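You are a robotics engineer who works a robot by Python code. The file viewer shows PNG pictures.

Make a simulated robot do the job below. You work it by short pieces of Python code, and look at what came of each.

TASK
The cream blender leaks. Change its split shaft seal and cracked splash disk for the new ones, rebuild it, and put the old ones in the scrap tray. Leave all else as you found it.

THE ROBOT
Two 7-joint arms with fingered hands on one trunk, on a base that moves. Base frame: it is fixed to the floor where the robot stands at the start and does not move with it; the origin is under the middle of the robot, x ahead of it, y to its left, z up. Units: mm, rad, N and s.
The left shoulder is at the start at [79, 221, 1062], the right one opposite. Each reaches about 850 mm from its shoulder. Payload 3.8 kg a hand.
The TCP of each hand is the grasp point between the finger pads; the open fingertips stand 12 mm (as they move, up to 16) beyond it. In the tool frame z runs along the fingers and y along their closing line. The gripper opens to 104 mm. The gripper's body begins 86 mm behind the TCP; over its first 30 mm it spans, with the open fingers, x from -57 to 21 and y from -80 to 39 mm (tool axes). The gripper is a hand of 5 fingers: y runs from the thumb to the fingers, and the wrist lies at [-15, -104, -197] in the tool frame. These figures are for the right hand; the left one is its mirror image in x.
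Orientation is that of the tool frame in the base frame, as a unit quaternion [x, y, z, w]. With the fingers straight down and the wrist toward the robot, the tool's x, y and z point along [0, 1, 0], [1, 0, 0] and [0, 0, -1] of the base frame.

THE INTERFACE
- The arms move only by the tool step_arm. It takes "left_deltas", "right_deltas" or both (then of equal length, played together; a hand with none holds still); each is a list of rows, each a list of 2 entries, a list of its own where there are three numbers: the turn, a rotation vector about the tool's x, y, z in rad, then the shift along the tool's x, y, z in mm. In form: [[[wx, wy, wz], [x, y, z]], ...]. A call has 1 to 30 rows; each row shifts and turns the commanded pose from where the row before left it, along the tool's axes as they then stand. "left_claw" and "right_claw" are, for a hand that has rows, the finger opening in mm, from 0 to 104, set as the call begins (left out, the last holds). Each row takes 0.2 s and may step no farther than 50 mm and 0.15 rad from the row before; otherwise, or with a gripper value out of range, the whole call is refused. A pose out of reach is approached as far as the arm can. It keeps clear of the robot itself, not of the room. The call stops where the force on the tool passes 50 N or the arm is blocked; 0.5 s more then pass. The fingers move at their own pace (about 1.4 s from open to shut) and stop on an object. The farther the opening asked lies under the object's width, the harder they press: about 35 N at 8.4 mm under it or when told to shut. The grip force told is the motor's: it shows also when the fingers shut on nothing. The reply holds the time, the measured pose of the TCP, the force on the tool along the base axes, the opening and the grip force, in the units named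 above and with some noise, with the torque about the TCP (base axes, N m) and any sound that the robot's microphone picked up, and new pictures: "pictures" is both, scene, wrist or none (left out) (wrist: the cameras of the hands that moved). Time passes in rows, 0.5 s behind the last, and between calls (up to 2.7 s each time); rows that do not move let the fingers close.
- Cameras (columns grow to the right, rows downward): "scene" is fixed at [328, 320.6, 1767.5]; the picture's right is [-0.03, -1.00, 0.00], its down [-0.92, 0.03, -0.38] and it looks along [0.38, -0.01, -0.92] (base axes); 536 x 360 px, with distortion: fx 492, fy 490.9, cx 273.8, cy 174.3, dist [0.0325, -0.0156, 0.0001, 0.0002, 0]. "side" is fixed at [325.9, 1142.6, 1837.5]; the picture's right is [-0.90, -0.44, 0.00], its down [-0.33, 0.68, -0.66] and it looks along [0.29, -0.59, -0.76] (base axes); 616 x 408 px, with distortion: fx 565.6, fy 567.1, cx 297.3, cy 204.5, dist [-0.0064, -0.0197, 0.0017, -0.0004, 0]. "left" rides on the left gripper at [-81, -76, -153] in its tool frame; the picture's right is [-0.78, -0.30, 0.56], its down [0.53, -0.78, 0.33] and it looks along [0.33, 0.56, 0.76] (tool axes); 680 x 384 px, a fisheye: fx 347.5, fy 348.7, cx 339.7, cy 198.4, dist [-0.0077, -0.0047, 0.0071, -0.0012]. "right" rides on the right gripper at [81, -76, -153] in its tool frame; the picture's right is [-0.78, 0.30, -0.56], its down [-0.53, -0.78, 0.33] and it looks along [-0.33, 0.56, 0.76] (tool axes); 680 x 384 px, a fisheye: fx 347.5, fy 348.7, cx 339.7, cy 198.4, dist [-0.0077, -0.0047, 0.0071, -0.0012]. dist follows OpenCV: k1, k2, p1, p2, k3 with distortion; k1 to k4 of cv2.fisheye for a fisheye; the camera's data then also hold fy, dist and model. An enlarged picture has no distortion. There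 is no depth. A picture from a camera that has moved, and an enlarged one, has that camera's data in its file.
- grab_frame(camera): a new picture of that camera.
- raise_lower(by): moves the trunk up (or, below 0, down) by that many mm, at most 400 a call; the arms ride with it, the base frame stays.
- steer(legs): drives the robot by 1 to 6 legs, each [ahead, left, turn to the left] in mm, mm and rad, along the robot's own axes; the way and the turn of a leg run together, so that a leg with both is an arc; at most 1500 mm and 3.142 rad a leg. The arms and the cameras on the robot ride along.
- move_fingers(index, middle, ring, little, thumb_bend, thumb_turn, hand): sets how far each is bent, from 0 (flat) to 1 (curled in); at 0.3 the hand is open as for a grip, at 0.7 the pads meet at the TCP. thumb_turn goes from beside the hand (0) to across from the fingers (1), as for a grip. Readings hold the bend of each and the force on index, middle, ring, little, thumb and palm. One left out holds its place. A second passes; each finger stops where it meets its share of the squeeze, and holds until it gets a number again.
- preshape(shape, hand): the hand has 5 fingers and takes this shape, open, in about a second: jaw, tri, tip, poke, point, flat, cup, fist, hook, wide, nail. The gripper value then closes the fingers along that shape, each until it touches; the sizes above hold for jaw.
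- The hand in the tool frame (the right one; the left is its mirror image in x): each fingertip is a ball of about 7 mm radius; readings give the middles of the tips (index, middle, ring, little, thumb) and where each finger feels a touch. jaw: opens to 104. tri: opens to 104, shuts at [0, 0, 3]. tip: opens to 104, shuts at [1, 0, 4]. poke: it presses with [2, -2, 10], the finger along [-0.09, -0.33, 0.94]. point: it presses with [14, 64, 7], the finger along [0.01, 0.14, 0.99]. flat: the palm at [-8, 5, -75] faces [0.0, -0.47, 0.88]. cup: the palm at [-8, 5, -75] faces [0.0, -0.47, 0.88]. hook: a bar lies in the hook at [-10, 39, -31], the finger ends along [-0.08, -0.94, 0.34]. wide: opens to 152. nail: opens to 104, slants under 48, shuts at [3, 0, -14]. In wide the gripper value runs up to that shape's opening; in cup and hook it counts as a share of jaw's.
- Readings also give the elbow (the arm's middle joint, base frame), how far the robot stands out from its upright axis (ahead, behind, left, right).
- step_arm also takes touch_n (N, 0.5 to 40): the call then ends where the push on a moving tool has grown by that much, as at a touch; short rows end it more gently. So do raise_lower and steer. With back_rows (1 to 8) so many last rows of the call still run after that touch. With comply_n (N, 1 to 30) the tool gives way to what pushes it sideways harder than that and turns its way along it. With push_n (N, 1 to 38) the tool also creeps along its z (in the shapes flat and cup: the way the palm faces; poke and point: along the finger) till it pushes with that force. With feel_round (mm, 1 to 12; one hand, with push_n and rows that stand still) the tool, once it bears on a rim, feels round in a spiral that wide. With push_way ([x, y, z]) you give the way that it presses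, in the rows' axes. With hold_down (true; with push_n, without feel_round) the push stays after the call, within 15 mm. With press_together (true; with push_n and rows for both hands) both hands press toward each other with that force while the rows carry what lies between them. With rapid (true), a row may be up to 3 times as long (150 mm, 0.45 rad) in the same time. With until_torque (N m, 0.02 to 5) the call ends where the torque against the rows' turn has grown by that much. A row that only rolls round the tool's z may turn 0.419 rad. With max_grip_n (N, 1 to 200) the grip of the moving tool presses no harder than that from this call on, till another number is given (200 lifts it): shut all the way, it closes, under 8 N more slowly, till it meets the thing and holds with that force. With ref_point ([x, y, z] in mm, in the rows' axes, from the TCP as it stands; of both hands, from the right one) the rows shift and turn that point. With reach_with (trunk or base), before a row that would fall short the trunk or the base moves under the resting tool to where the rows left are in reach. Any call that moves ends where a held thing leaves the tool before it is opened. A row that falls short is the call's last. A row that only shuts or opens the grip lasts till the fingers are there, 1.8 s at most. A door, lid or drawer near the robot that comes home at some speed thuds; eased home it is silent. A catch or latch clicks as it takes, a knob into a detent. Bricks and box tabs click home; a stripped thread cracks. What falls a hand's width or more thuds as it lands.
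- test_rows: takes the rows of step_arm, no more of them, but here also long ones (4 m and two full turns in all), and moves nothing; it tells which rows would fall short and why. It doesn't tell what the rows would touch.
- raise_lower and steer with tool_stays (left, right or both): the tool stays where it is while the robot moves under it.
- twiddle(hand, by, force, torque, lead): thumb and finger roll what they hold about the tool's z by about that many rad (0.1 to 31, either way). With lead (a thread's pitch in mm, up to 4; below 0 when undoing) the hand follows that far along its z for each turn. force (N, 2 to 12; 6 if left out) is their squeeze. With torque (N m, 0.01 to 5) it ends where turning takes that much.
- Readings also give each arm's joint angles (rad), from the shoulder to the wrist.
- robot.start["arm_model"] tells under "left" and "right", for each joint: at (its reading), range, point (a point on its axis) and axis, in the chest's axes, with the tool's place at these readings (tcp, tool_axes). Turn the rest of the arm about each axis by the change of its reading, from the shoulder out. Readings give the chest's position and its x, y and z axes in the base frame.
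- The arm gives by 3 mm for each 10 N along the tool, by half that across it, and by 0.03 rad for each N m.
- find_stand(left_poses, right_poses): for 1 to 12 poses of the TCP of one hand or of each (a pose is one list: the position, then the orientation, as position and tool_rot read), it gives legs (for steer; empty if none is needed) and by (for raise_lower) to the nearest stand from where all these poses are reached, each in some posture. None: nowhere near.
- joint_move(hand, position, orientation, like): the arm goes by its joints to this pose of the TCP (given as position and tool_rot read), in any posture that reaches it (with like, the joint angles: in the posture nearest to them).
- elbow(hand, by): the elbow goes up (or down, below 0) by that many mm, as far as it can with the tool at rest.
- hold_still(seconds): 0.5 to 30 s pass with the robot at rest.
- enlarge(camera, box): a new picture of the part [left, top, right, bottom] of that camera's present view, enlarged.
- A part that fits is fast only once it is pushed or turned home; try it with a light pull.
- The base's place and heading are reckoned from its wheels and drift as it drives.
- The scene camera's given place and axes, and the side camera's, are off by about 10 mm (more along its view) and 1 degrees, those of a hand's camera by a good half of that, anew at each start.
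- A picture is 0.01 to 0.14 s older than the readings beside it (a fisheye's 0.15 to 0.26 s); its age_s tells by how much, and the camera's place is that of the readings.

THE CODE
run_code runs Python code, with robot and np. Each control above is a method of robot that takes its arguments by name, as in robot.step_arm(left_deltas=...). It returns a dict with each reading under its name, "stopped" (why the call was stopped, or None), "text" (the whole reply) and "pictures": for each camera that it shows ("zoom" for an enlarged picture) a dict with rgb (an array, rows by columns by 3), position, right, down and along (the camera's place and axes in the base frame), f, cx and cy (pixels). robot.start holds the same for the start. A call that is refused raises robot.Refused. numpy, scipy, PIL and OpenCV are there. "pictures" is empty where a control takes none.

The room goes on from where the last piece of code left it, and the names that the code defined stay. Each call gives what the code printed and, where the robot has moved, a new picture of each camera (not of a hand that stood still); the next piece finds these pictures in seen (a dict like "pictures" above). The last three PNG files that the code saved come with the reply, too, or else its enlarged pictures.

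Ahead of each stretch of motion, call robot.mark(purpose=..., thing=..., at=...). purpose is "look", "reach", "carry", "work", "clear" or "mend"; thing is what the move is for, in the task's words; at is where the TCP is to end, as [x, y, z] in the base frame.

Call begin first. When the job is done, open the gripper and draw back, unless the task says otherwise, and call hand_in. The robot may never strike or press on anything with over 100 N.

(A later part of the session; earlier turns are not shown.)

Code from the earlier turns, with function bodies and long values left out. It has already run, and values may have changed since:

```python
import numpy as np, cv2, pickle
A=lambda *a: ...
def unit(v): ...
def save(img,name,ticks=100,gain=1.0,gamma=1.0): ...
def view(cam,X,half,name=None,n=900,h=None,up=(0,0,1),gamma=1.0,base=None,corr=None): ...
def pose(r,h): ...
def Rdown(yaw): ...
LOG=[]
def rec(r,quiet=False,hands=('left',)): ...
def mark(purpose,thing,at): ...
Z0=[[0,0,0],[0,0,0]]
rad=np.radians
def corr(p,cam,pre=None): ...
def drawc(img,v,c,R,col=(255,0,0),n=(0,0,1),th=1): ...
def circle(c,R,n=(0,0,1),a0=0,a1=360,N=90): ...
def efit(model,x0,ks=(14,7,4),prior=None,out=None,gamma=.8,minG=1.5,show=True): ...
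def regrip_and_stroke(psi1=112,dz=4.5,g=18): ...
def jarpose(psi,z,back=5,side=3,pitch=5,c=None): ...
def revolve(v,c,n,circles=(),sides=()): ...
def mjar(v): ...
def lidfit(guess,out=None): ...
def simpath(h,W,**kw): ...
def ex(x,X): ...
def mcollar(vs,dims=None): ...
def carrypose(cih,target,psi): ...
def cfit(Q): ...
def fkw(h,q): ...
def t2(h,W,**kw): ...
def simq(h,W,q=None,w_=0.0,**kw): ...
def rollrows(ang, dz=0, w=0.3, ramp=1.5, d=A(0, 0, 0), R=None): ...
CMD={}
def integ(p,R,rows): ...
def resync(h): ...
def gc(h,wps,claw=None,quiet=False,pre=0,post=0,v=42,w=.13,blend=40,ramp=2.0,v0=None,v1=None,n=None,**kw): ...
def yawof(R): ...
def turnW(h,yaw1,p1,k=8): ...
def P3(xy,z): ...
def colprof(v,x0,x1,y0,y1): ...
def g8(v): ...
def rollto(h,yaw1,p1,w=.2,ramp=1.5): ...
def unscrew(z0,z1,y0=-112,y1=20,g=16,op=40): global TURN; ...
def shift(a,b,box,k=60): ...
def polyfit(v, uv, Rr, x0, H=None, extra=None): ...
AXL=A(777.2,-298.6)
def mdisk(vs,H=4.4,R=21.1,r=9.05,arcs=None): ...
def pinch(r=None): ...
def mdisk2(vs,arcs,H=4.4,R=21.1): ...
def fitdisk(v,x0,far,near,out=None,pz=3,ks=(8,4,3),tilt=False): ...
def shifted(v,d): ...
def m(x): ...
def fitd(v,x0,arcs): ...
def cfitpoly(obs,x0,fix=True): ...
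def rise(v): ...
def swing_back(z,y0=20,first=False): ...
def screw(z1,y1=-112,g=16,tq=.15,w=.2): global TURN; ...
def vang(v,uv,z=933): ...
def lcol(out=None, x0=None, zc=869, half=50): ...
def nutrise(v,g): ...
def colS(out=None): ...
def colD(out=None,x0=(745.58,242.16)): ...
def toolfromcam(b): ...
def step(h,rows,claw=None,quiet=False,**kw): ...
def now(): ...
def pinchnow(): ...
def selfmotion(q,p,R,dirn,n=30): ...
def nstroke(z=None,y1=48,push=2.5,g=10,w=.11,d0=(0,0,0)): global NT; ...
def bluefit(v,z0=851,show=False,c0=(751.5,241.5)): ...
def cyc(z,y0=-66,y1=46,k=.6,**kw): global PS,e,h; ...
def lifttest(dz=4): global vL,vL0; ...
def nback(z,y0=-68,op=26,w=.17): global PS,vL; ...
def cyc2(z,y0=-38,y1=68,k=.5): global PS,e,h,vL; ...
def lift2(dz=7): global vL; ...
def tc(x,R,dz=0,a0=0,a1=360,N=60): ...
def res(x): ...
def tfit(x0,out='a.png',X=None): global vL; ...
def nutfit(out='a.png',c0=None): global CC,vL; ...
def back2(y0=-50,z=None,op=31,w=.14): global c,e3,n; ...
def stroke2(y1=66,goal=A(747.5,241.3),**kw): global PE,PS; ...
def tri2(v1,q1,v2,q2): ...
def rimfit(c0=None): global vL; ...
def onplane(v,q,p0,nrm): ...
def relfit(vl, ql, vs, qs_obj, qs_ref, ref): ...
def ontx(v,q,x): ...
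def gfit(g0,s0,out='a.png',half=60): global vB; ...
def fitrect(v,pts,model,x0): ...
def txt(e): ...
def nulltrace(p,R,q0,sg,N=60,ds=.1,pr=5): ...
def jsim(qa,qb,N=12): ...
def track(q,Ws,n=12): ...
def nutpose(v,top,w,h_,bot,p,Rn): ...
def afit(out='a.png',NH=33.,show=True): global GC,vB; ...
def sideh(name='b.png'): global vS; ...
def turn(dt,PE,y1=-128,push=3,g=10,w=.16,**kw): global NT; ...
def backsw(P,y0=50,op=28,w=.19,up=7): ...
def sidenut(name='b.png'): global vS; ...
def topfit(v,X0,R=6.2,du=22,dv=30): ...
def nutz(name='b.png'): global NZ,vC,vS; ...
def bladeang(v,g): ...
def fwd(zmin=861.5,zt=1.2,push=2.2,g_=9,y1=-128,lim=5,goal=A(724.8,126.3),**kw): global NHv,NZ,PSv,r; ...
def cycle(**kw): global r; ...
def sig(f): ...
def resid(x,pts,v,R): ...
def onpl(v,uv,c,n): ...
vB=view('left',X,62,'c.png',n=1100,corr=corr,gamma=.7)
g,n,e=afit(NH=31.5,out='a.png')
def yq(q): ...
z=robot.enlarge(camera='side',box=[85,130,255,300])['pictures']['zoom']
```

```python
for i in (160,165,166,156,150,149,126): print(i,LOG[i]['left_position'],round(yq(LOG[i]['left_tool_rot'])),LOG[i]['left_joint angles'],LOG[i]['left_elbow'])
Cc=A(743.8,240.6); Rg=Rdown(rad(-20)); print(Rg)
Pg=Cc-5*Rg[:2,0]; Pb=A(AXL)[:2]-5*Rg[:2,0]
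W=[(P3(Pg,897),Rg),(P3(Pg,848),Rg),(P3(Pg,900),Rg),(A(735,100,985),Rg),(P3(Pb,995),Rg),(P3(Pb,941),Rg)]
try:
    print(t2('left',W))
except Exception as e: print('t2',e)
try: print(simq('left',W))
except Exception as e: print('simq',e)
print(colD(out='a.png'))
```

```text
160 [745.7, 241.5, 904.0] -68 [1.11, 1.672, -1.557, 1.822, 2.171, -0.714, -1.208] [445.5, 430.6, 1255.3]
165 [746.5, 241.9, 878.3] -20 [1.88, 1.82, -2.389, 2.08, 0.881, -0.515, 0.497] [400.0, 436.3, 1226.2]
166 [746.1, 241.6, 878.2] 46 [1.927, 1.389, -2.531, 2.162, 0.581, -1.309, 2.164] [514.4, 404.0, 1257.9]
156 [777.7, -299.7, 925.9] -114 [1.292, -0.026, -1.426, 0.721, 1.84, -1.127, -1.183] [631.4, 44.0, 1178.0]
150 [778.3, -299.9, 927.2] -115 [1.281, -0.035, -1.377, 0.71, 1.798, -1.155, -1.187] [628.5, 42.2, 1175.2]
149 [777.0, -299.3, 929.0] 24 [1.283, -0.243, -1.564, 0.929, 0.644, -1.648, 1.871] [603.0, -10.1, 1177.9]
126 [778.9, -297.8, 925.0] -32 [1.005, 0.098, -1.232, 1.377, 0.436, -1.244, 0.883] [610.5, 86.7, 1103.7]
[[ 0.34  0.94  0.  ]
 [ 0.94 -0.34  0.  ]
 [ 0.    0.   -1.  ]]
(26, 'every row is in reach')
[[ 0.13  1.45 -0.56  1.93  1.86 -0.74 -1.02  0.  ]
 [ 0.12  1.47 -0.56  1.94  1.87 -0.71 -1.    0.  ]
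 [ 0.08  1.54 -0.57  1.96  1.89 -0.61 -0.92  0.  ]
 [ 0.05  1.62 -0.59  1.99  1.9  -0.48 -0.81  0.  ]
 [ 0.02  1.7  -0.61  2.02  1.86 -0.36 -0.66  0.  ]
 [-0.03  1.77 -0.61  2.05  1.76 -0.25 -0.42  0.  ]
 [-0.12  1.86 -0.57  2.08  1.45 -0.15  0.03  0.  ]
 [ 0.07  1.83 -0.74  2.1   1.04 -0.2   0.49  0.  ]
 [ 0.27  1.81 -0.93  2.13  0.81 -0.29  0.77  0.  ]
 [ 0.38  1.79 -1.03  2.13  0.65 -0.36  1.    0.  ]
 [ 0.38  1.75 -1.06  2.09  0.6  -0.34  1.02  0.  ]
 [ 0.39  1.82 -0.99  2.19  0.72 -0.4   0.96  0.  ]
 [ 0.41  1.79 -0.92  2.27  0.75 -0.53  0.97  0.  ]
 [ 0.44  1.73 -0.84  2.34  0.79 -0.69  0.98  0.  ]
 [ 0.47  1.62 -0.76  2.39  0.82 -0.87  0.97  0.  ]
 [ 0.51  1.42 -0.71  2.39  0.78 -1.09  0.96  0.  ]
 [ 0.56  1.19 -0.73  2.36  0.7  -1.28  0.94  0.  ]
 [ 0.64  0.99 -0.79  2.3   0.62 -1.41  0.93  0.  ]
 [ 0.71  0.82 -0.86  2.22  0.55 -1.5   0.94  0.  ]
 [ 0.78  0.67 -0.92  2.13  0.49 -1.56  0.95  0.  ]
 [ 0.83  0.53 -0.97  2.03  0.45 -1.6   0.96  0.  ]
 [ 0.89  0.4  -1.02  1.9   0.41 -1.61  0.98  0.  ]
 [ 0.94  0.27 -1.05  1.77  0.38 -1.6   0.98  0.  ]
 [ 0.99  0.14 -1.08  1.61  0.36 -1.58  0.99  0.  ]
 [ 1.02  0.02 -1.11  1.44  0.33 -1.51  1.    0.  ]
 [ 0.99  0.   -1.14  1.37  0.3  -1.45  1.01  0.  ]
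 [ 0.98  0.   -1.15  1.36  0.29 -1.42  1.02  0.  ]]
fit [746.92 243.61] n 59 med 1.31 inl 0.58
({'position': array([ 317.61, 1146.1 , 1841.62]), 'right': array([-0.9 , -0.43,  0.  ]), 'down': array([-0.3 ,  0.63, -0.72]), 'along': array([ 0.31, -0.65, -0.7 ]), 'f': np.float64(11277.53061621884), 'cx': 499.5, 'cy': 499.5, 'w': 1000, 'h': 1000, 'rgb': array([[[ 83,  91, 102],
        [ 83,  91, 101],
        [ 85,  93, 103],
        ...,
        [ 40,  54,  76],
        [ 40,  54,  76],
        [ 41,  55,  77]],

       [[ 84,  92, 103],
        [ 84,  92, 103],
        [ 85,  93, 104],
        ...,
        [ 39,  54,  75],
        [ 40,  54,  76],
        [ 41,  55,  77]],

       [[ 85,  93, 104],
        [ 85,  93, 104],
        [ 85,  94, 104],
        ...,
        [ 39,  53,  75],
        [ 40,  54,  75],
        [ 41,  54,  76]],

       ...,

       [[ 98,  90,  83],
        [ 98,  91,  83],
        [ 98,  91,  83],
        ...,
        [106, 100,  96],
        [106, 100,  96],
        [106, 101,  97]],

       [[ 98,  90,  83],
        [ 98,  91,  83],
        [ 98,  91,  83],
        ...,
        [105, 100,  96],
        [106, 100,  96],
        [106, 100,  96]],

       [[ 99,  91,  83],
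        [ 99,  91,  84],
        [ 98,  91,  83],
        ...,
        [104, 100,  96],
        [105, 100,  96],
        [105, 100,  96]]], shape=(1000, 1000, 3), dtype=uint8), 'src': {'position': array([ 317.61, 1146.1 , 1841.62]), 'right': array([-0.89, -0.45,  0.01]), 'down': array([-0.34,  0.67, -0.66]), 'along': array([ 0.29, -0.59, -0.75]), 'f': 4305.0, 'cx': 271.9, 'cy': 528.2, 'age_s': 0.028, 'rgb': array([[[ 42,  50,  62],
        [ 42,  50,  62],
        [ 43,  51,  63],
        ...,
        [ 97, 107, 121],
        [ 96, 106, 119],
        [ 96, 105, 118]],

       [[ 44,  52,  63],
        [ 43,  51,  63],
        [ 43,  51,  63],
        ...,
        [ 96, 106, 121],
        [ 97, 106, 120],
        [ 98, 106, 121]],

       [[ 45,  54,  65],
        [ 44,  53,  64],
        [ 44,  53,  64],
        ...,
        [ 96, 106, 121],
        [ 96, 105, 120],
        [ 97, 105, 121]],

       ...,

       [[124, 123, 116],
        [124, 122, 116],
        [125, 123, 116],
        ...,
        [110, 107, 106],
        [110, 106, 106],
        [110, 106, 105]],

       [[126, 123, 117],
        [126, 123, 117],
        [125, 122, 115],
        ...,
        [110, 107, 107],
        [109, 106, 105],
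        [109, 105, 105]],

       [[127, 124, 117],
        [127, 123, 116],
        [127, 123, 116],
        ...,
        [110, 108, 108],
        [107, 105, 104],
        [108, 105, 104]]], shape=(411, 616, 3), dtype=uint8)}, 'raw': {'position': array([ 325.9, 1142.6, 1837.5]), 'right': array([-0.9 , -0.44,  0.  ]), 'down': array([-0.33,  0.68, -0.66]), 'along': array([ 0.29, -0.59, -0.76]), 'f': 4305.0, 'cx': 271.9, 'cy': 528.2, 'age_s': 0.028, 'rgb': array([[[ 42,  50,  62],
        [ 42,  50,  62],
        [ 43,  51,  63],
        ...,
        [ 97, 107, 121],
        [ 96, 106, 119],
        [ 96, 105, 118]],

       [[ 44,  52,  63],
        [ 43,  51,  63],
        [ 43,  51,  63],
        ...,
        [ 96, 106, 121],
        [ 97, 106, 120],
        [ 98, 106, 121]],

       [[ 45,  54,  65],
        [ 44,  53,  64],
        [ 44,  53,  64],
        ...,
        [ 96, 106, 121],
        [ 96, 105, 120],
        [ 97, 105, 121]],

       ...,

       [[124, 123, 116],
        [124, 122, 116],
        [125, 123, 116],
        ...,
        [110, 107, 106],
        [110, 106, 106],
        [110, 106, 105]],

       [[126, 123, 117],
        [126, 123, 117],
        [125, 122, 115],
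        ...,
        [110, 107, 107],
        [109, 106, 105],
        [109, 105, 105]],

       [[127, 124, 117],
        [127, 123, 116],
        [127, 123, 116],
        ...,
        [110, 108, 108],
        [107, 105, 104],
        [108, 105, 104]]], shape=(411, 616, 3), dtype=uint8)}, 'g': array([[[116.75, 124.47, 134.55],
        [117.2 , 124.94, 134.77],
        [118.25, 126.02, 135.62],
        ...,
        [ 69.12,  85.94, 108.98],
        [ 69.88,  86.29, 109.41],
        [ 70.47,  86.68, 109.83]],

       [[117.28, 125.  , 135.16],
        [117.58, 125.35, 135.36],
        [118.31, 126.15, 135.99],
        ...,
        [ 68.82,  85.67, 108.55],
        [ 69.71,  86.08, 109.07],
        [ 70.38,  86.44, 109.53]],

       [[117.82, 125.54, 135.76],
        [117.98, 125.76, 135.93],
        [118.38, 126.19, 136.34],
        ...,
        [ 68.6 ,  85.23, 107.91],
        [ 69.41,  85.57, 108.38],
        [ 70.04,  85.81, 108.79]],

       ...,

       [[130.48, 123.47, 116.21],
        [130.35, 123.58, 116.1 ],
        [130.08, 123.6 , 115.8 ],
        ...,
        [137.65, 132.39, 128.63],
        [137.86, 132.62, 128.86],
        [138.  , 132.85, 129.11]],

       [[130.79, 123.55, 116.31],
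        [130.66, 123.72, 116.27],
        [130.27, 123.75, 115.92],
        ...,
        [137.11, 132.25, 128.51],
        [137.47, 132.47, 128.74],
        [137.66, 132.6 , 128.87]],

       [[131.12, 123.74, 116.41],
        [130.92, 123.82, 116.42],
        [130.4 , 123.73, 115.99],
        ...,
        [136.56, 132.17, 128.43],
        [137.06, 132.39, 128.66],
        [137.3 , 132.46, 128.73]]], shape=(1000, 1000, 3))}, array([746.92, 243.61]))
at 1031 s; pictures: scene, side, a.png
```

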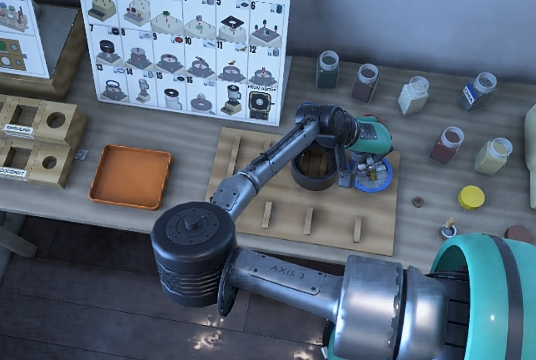

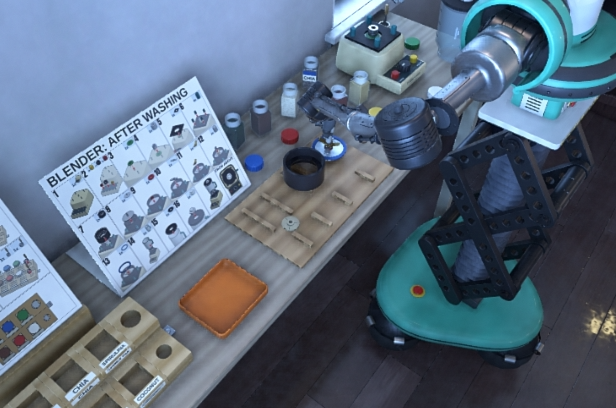

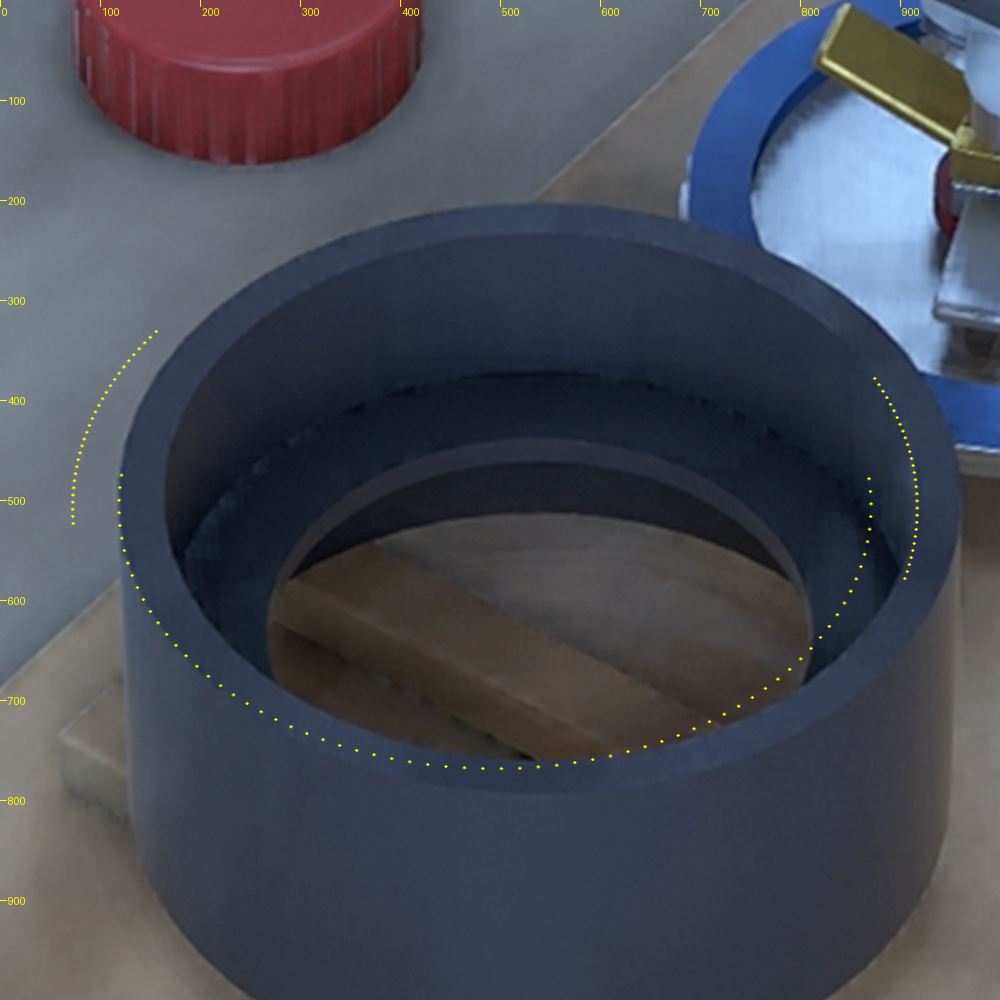

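```python
np.set_printoptions(linewidth=160)
for yg in (0,15,30):
    Rg=Rdown(rad(yg)); Pg=Cc-5*Rg[:2,0]; Rb=Rdown(rad(-15)); Pb=A(AXL)[:2]-5*Rb[:2,0]
    W=[(A(726,160,890),Rdown(rad(-78+.55*(yg+78)))),(P3(Pg,897),Rg),(P3(Pg,848),Rg),(P3(Pg,905),Rg),(A(735,100,985),Rdown(rad(yg*.6-6))),(P3(Pb,995),Rb),(P3(Pb,941),Rb)]
    Q=simq('left',W); print(yg,'max j2',Q[:,1].max(),'min |j6|',np.abs(Q[:,5]).min(),'max step',np.abs(np.diff(Q[:,:7],axis=0)).max(),t2('left',W))
    if yg==15: print(Q)
```

```text
0 max j2 1.7838776256555766 min |j6| 0.3290303799838283 max step 0.4098885622065096 (29, 'every row is in reach')
15 max j2 1.7175376408894723 min |j6| 0.34567861566927227 max step 0.4075863519322115 (31, 'every row is in reach')
[[ 0.13  1.45 -0.56  1.93  1.86 -0.74 -1.02  0.  ]
 [ 0.12  1.47 -0.56  1.94  1.85 -0.71 -0.98  0.  ]
 [ 0.1   1.52 -0.57  1.98  1.83 -0.61 -0.87  0.  ]
 [ 0.07  1.57 -0.59  2.02  1.75 -0.5  -0.68  0.  ]
 [ 0.05  1.62 -0.6   2.07  1.59 -0.41 -0.41  0.  ]
 [ 0.04  1.66 -0.62  2.11  1.34 -0.35 -0.05  0.  ]
 [ 0.06  1.69 -0.66  2.15  1.03 -0.35  0.36  0.  ]
 [ 0.12  1.7  -0.72  2.19  0.78 -0.39  0.71  0.  ]
 [ 0.17  1.7  -0.78  2.22  0.61 -0.47  0.97  0.  ]
 [ 0.2   1.7  -0.82  2.25  0.51 -0.55  1.16  0.  ]
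 [ 0.23  1.71 -0.84  2.26  0.46 -0.62  1.31  0.  ]
 [ 0.24  1.72 -0.86  2.26  0.43 -0.7   1.43  0.  ]
 [ 0.26  1.72 -0.87  2.26  0.43 -0.77  1.53  0.  ]
 [ 0.27  1.7  -0.87  2.25  0.44 -0.86  1.62  0.  ]
 [ 0.26  1.66 -0.88  2.22  0.42 -0.92  1.68  0.  ]
 [ 0.26  1.66 -0.88  2.21  0.41 -0.91  1.68  0.  ]
 [ 0.3   1.7  -0.83  2.3   0.51 -0.96  1.63  0.  ]
 [ 0.33  1.65 -0.77  2.36  0.56 -1.06  1.55  0.  ]
 [ 0.37  1.55 -0.71  2.4   0.61 -1.19  1.46  0.  ]
 [ 0.42  1.4  -0.67  2.43  0.62 -1.34  1.37  0.  ]
 [ 0.49  1.2  -0.69  2.41  0.58 -1.5   1.28  0.  ]
 [ 0.58  1.01 -0.75  2.35  0.5  -1.61  1.23  0.  ]
 [ 0.65  0.84 -0.83  2.28  0.45 -1.68  1.2   0.  ]
 [ 0.73  0.7  -0.89  2.2   0.4  -1.72  1.18  0.  ]
 [ 0.79  0.57 -0.95  2.1   0.37 -1.74  1.16  0.  ]
 [ 0.85  0.45 -1.    1.99  0.34 -1.74  1.15  0.  ]
 [ 0.9   0.33 -1.03  1.87  0.33 -1.72  1.13  0.  ]
 [ 0.95  0.22 -1.06  1.73  0.32 -1.69  1.12  0.  ]
 [ 1.    0.1  -1.09  1.58  0.31 -1.64  1.1   0.  ]
 [ 1.02 -0.01 -1.12  1.41  0.3  -1.56  1.08  0.  ]
 [ 1.   -0.02 -1.15  1.35  0.27 -1.49  1.1   0.  ]
 [ 0.98 -0.02 -1.16  1.33  0.26 -1.47  1.1   0.  ]]
30 max j2 1.6861695504747973 min |j6| 0.3569743518515547 max step 0.40560166139166404 (33, 'every row is in reach')
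at 1031 s; pictures: scene, side
```

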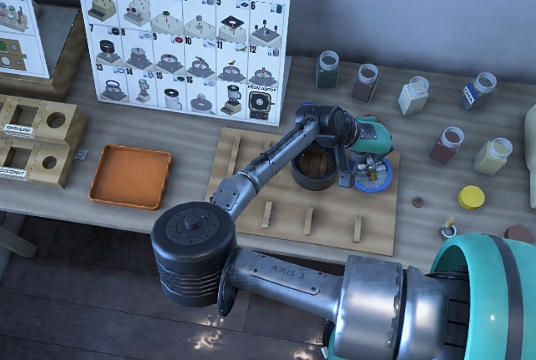

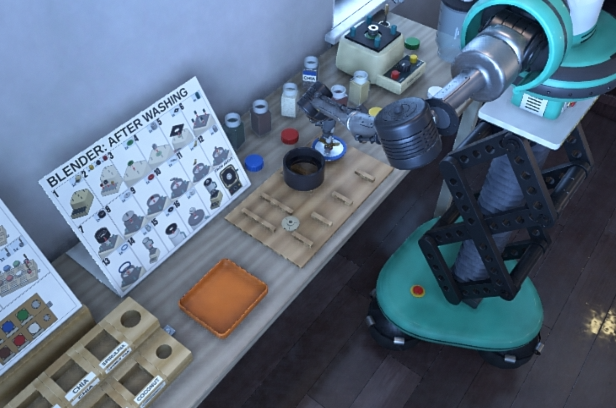

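```python
Rg=Rdown(rad(15)); Pg=Cc-5*Rg[:2,0]
mark('reach','collar',(round(Pg[0]),round(Pg[1]),848))
r=gc('left',[(A(724,144,890),Rdown(rad(-22))),(P3(Pg,897),Rg)],claw=30,v=30,w=.14,blend=25)
print(r['left_joint angles'],r['left_elbow'])
r=rec(robot.preshape(shape='wide',hand='left')); print(r['left_fingertips'])
vB=view('left',A(743.8,240.6,869),75,n=1100,gamma=.6,corr=corr)
im=g8(vB).copy(); drawc(im,vB,A(743.8,240.6,869.3),52.2); drawc(im,vB,A(743.8,240.6,869.3),46.5); save(im,'a.png')
```

```text
L t1034 p [746.3 234.1 896.3] yaw 14.7 z [0.003, -0.002, -1.0] F [0.3, 0.4, 0.4] T [-0.03, -0.01, -0.01] w 29.2 g 0.1 ff [0.1, 0.1, 0.0, 0.0, 0.1, 0.1]
[0.19, 1.712, -0.787, 2.248, 0.454, -0.904, 1.693] [462.7, 426.3, 1281.6]
L t1035 p [746.1 233.9 896. ] yaw 14.7 z [0.003, 0.0, -1.0] F [-0.2, 0.2, 1.0] T [0.0, 0.0, 0.01] w 149.5 g 0.0 ff [0.0, 0.1, 0.1, 0.1, 0.0, 0.1]
[[-4.1, 83.3, -14.2], [10.7, 78.1, -10.6], [27.4, 74.0, -12.0], [46.0, 69.9, -29.1], [0.7, -82.7, -14.4]]
at 1035 s; pictures: scene, left, side, a.png
```

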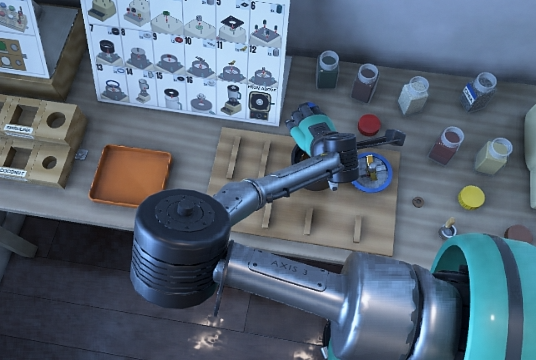

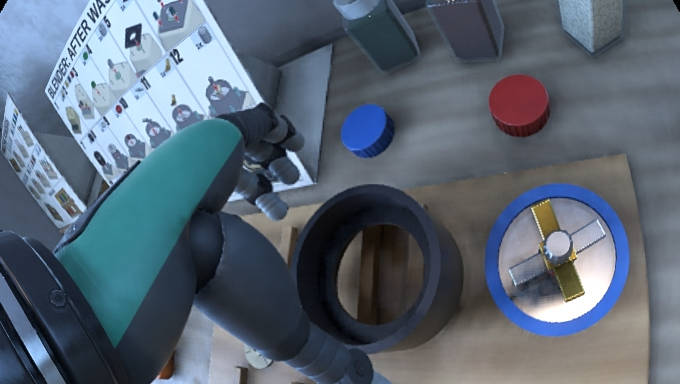

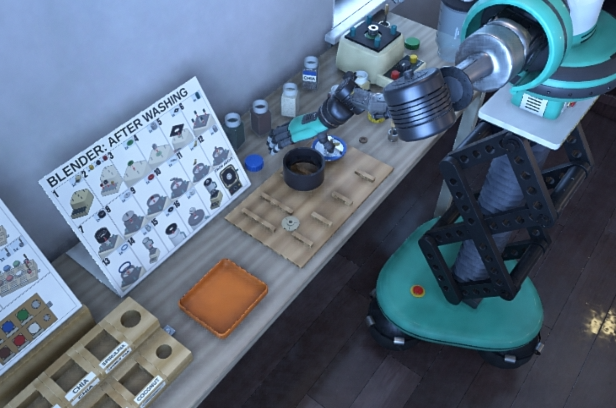

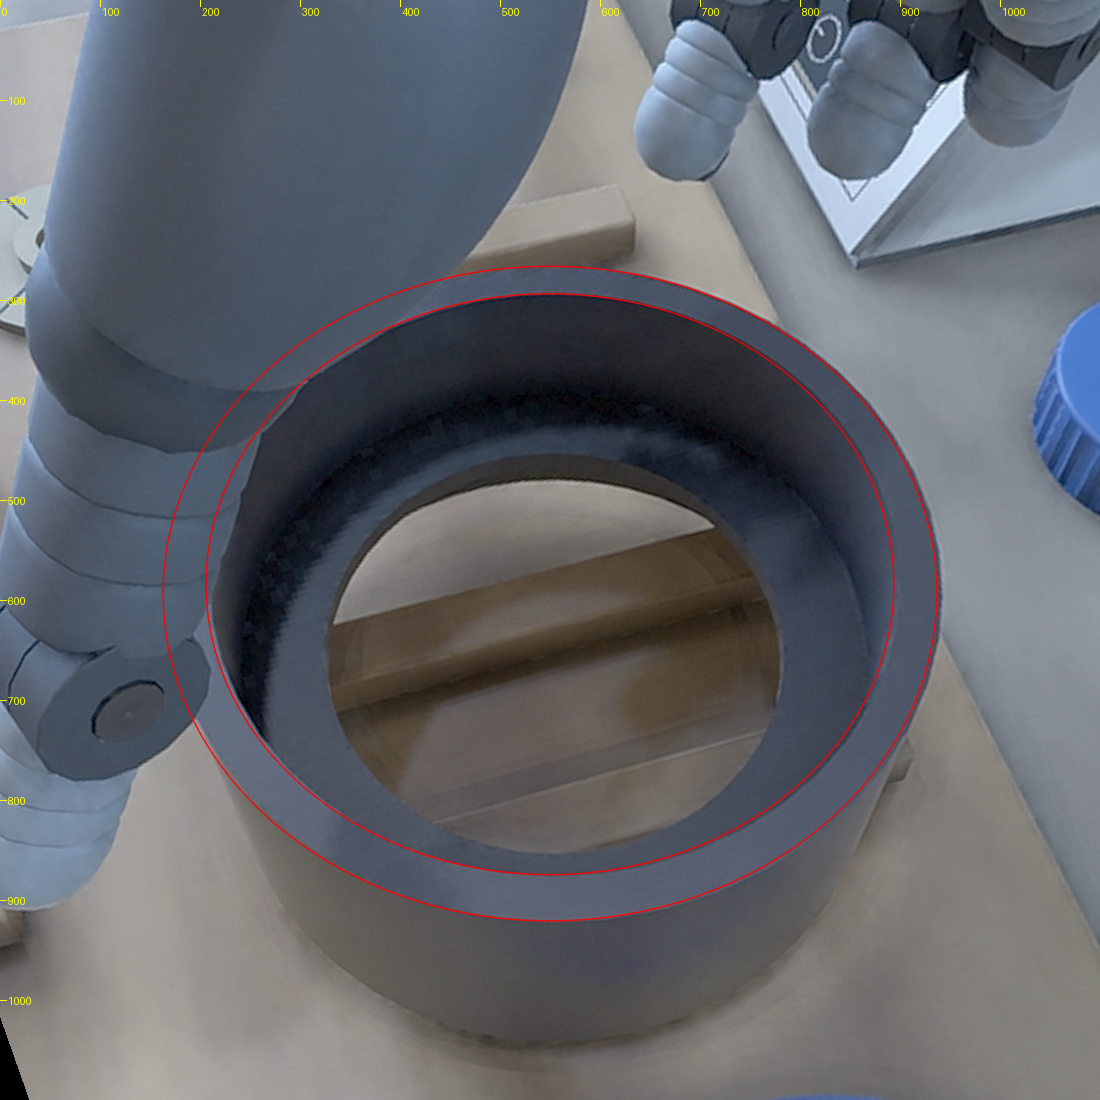

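```python
GC=A(725.7,127.3,832)
try: gfit(GC[:2],GC[:2]+A(.6,-.4),out='b.png')
except Exception as e: print(e)
vB=view('left',A(743.8,240.6,869),75,n=1100,gamma=.6,corr=corr)
az=np.degrees(np.arctan2(240.6-vB['position'][1],743.8-vB['position'][0]))
c=efit(lambda x:[(vB,circle(x[:3],52.2,a0=az-110,a1=az+15,N=70)),(vB,circle(x[:3],46.5,a0=az+110,a1=az+240,N=70)),(vB,circle(x[:3],46.5,a0=az-60,a1=az+15,N=40))],A(743.8,240.6,869.3),ks=(10,6,3),show=False)
p,Rn=now(); print('collar',c,'TCP',p,'CMD',CMD['left'][0],'in tool',Rn.T@(c-p))
for i,r_ in enumerate(LOG[:83]):
    if r_.get('left_shape')=='wide' and r_['left_gripper_force']>10: print(i,r_['left_gripper_width'],r_['left_fingertips']); break
```

```text
gasket [725.12 127.25] plate [725.56 127.03] off [-0.44  0.22] 0.4957792542646263 153.35351502543128
collar [744.31 240.17 869.36] TCP [745.64 234.94 896.43] CMD [745.09 235.77 897.  ] in tool [ 5.46 -0.07 27.06]
25 97.7 [[-6.4, 57.6, 2.9], [11.4, 56.6, 4.3], [26.8, 55.2, 1.0], [43.5, 56.8, -19.7], [0.1, -56.4, 1.5]]
at 1035 s; pictures: b.png
```

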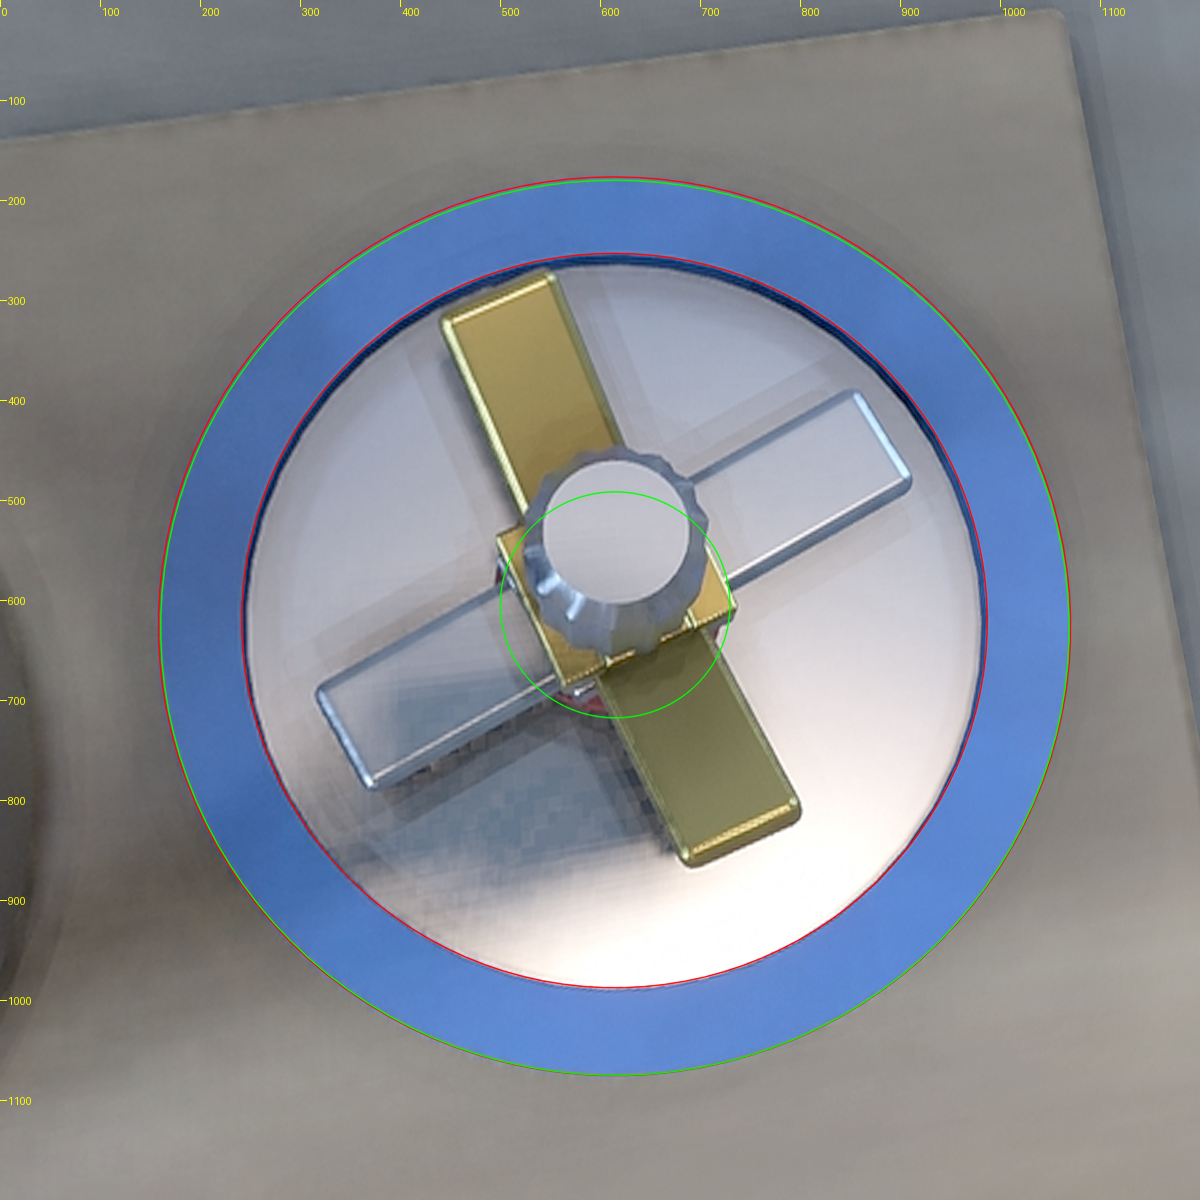

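```python
r=gc('left',[(P3(Pg,863.2),Rg)],claw=122,v=10,post=1)
r=step('left',[Z0]*3,claw=88,max_grip_n=16); print(r['left_fingertips'],r.get('left_touch'))
vB=view('left',A(743.8,240.6,860),80,'a.png',n=1000,gamma=.6,corr=corr)
vS=view('side',A(743.8,240.6,860),80,'b.png',n=900,gamma=.6,corr=corr)
```

```text
L t1037 p [746.1 234.6 863. ] yaw 14.7 z [0.003, 0.0, -1.0] F [0.5, -0.2, 0.0] T [0.0, 0.01, -0.02] w 122.0 g 0.1 ff [0.0, 0.0, 0.0, 0.0, 0.1, 0.0]
L t1039 p [745.6 234.4 862.9] yaw 14.7 z [0.0, 0.0, -1.0] F [-2.5, -0.8, 0.9] T [0.0, 0.22, -0.01] w 91.1 g 14.1 ff [9.9, 4.0, 2.1, 0.1, 18.1, 0.0]
[[-6.3, 54.5, 3.4], [10.0, 54.6, 4.8], [27.8, 50.5, -0.9], [41.8, 46.9, -14.4], [-0.9, -58.9, 0.6]] [[-6.0, 49.2, -6.2], [10.5, 50.7, 4.0], [25.5, 46.2, 0.0], None, [0.2, -53.2, -6.1]]
at 1039 s; pictures: scene, left, side, a.png, b.png
```

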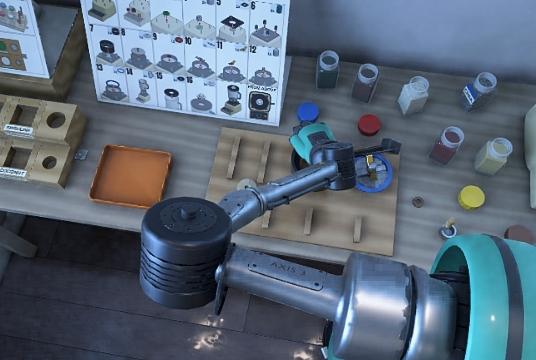

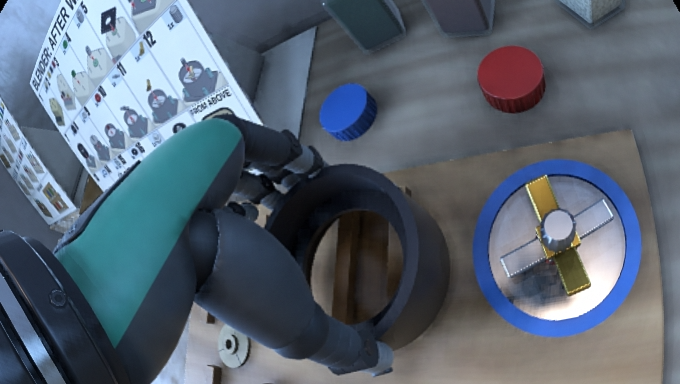

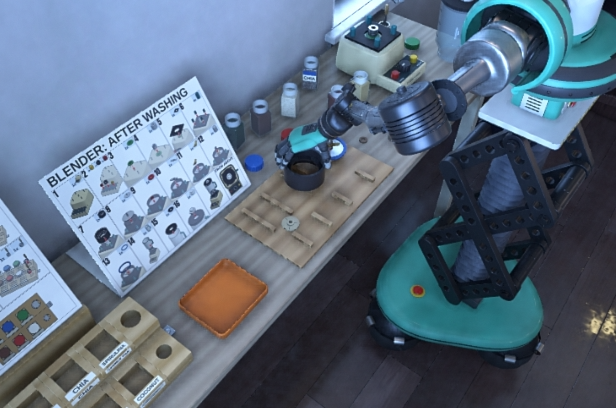

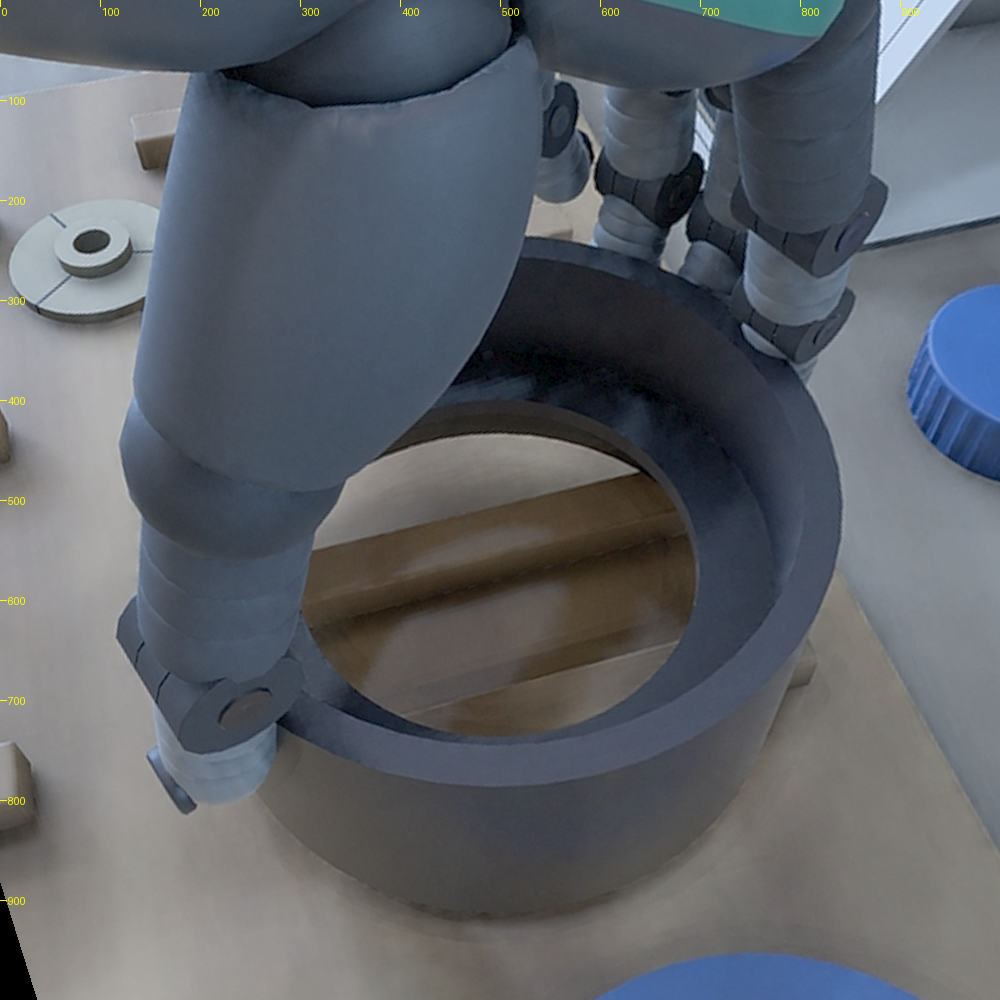

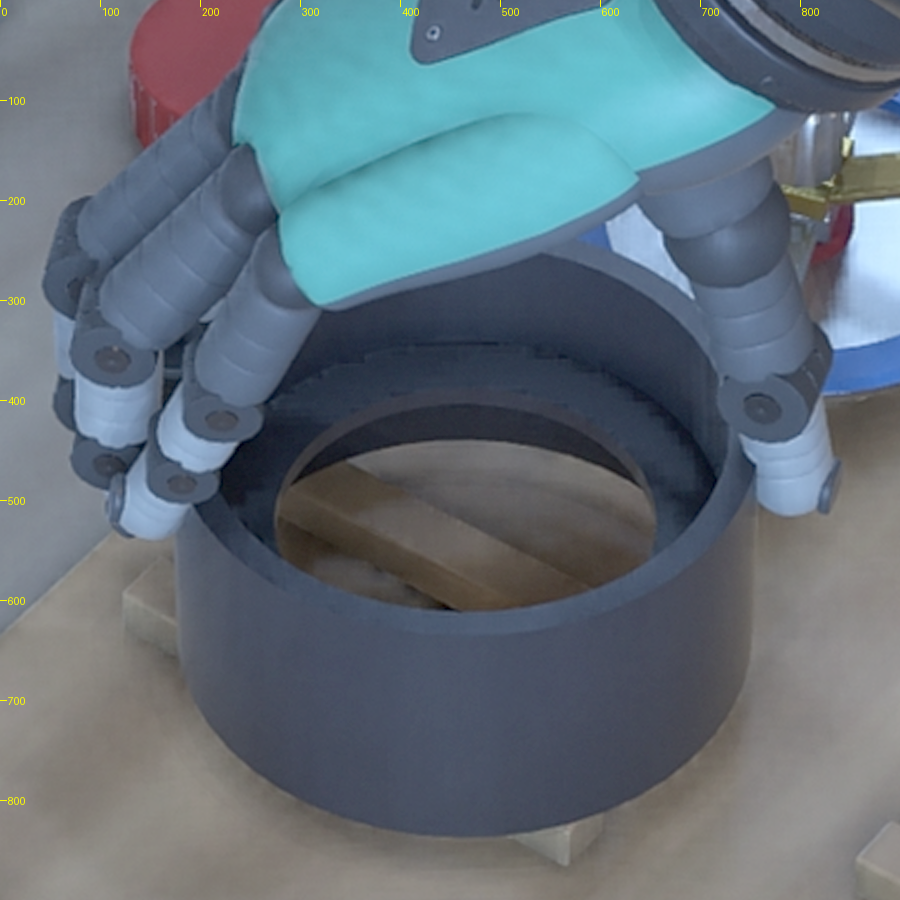

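```python
Rb=Rdown(rad(-15)); Pb=A(AXL)[:2]-5*Rb[:2,0]
mark('carry','collar',(round(Pb[0]),round(Pb[1]),956))
r=gc('left',[(P3(Pg,885),Rg)],v=8,post=1); print(r['left_fingertips'],r.get('left_touch'))
def colin(out='a.png',x0=None):
    global vB
    p,Rn=now(); c0=p+Rn@A(5,-2,-6.3) if x0 is None else p+Rn@x0
    vB=view('left',c0-A(0,0,10),80,n=1100,gamma=.6,corr=corr)
    az=np.degrees(np.arctan2(c0[1]-vB['position'][1],c0[0]-vB['position'][0]))
    def mdl(x):
        n=unit(A(x[3]/100,x[4]/100,1))
        return [(vB,circle(x[:3],52.2,n=n,a0=az-190,a1=az-60,N=80)),(vB,circle(x[:3],46.5,n=n,a0=az-215,a1=az-10,N=110)),(vB,circle(x[:3]-n*CH,52.2,n=n,a0=az-200,a1=az-130,N=40))]
    x=efit(mdl,np.r_[c0,0,0],ks=(24,12,6,3),show=False); n=unit(A(x[3]/100,x[4]/100,1))
    im=g8(vB).copy(); drawc(im,vB,x[:3],52.2,n=n); drawc(im,vB,x[:3],46.5,n=n); drawc(im,vB,x[:3]-n*CH,52.2,n=n,col=(0,255,0)); save(im,out)
    print('rim',x[:3],'n',n*57.3,'in tool',Rn.T@(x[:3]-p),'n tool',(Rn.T@n)*57.3); return x[:3],n,p,Rn
CH=50.
print(circle(A(0,0,0),1,n=unit(A(.01,.01,1)),a0=0,a1=90,N=2),circle(A(0,0,0),1,a0=0,a1=90,N=2))
c,n,p,Rn=colin()
```

```text
L t1040 p [745.5 235.3 884.3] yaw 14.7 z [0.003, 0.0, -1.0] F [-0.4, 0.8, -1.6] T [0.02, 0.04, -0.01] w 91.2 g 12.7 ff [7.7, 3.6, 2.2, 0.0, 12.8, 0.1]
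[[-6.3, 54.5, 3.4], [10.0, 54.6, 4.8], [27.1, 51.6, 0.3], [43.3, 48.3, -14.0], [0.2, -58.9, 0.8]] [[-6.4, 49.5, -7.5], [10.7, 49.9, 3.2], [23.8, 46.2, 0.5], None, [0.4, -53.0, -4.9]]
[[ 1.   -0.   -0.01]
 [ 0.    1.   -0.01]] [[1. 0. 0.]
 [0. 1. 0.]]
rim [743.6  240.01 890.67] n [-1.17  2.08 57.25] in tool [ 5.74 -1.08 -5.98] n tool [  2.21  -0.34 -57.26]
at 1040 s; pictures: scene, left, side, a.png
```

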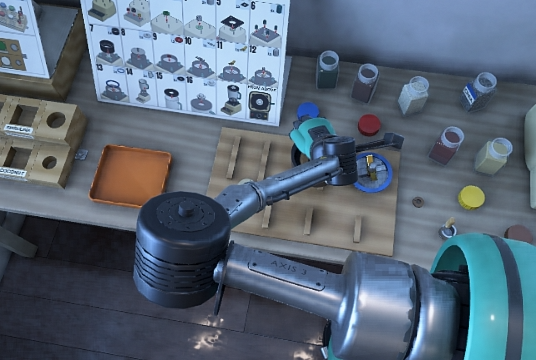

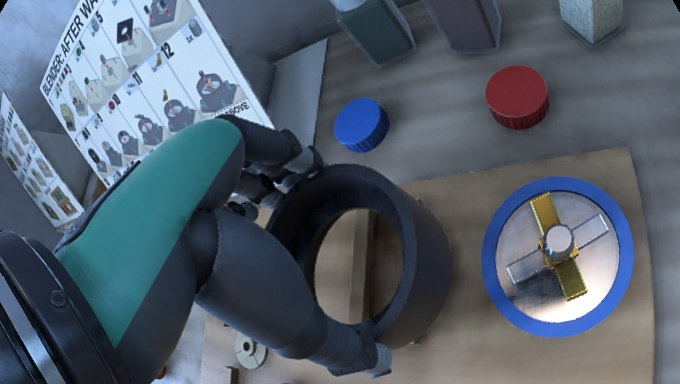

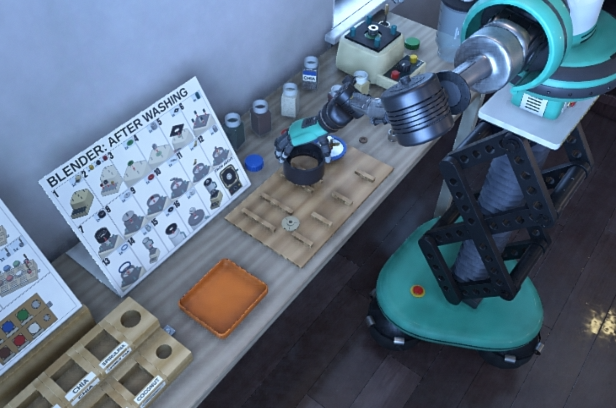

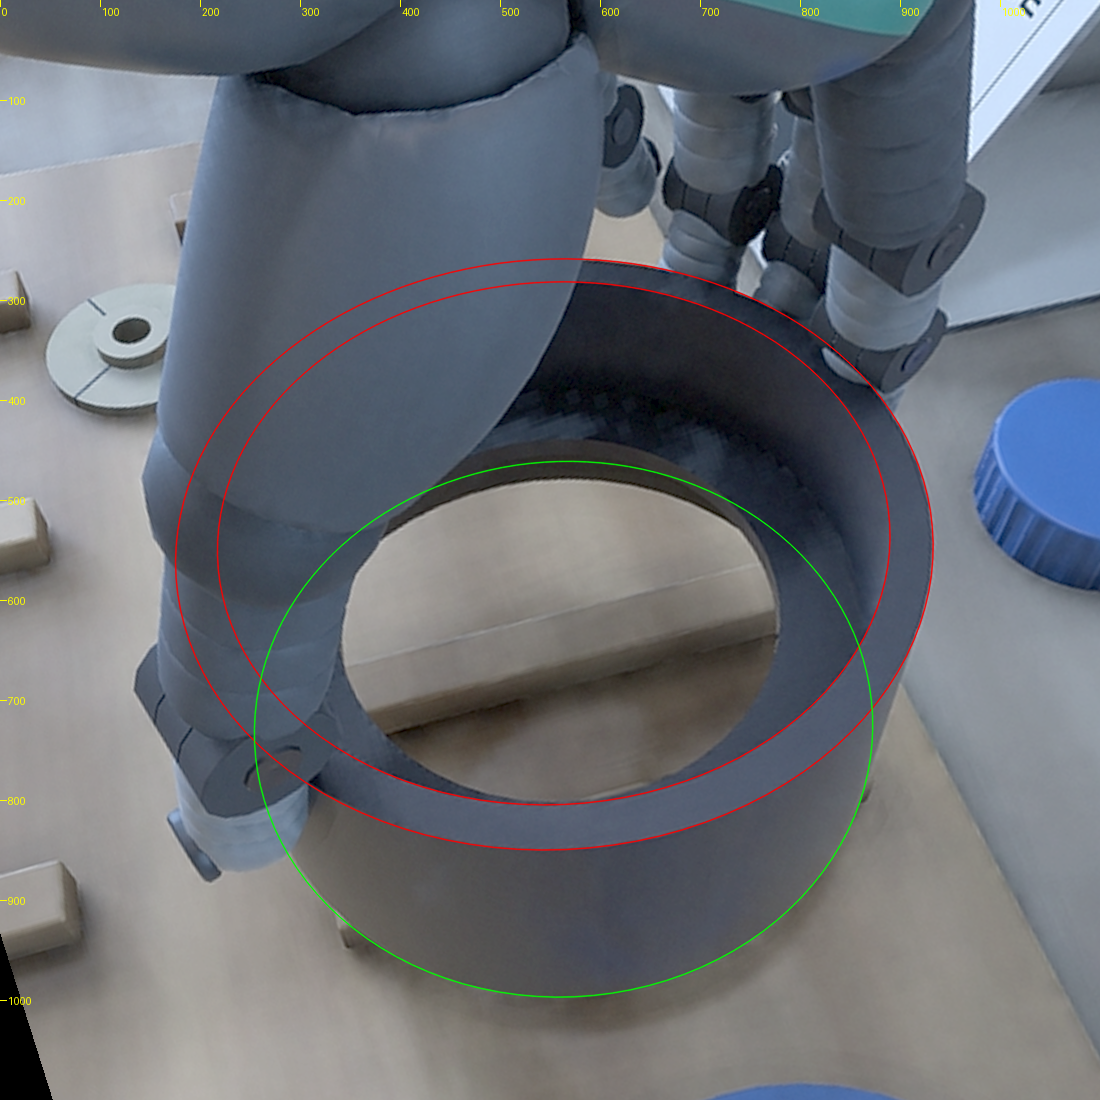

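```python
from scipy.spatial.transform import Rotation as Ro
def level(R0,nt):
    a=R0@nt; ax=np.cross(a,A(0,0,1)); s=np.linalg.norm(ax)
    return Ro.from_rotvec(ax/max(s,1e-9)*np.arcsin(min(1,s))).as_matrix()@R0
nt=Rn.T@n; ct=Rn.T@(c-p)
Rb2=level(Rb,nt); Pb2=P3(AXL,999)-Rb2@ct; print(Pb2)
r=gc('left',[(P3(Pg,950),Rg),(A(738,90,992),Rdown(rad(3))),(Pb2,Rb2)],v=36,blend=45,ramp=2.5,post=1)
print(r['left_joint angles'],r['left_fingertips'],r.get('left_touch'))
if not r['stopped']:
    c,n,p,Rn=colin(x0=ct)
    vR=view('right',P3(AXL,945),85,'b.png',n=1100,gamma=.6,corr=corr)
```

```text
[ 776.78 -304.19  992.8 ]
L t1045 p [ 775.7 -305.4  991.4] yaw -15.1 z [0.004, 0.041, -0.999] F [-0.2, 0.0, -1.1] T [-0.03, 0.06, -0.02] w 91.2 g 11.8 ff [7.2, 3.4, 2.3, 0.0, 12.3, 0.0]
[1.098, -0.051, -1.157, 1.34, 0.347, -1.58, 1.084] [[-6.0, 53.1, 4.1], [10.0, 54.6, 4.8], [27.1, 51.6, 0.3], [43.3, 48.3, -14.0], [0.2, -58.9, 0.8]] [[-5.9, 49.0, -6.9], [9.9, 49.7, 3.9], [25.3, 45.2, 1.0], None, [0.8, -53.0, -4.3]]
rim [ 776.22 -299.9   996.92] n [-0.21  0.12 57.3 ] in tool [ 5.72 -0.98 -5.7 ] n tool [  2.49  -0.46 -57.24]
at 1045 s; pictures: scene, left, side, a.png, b.png
```

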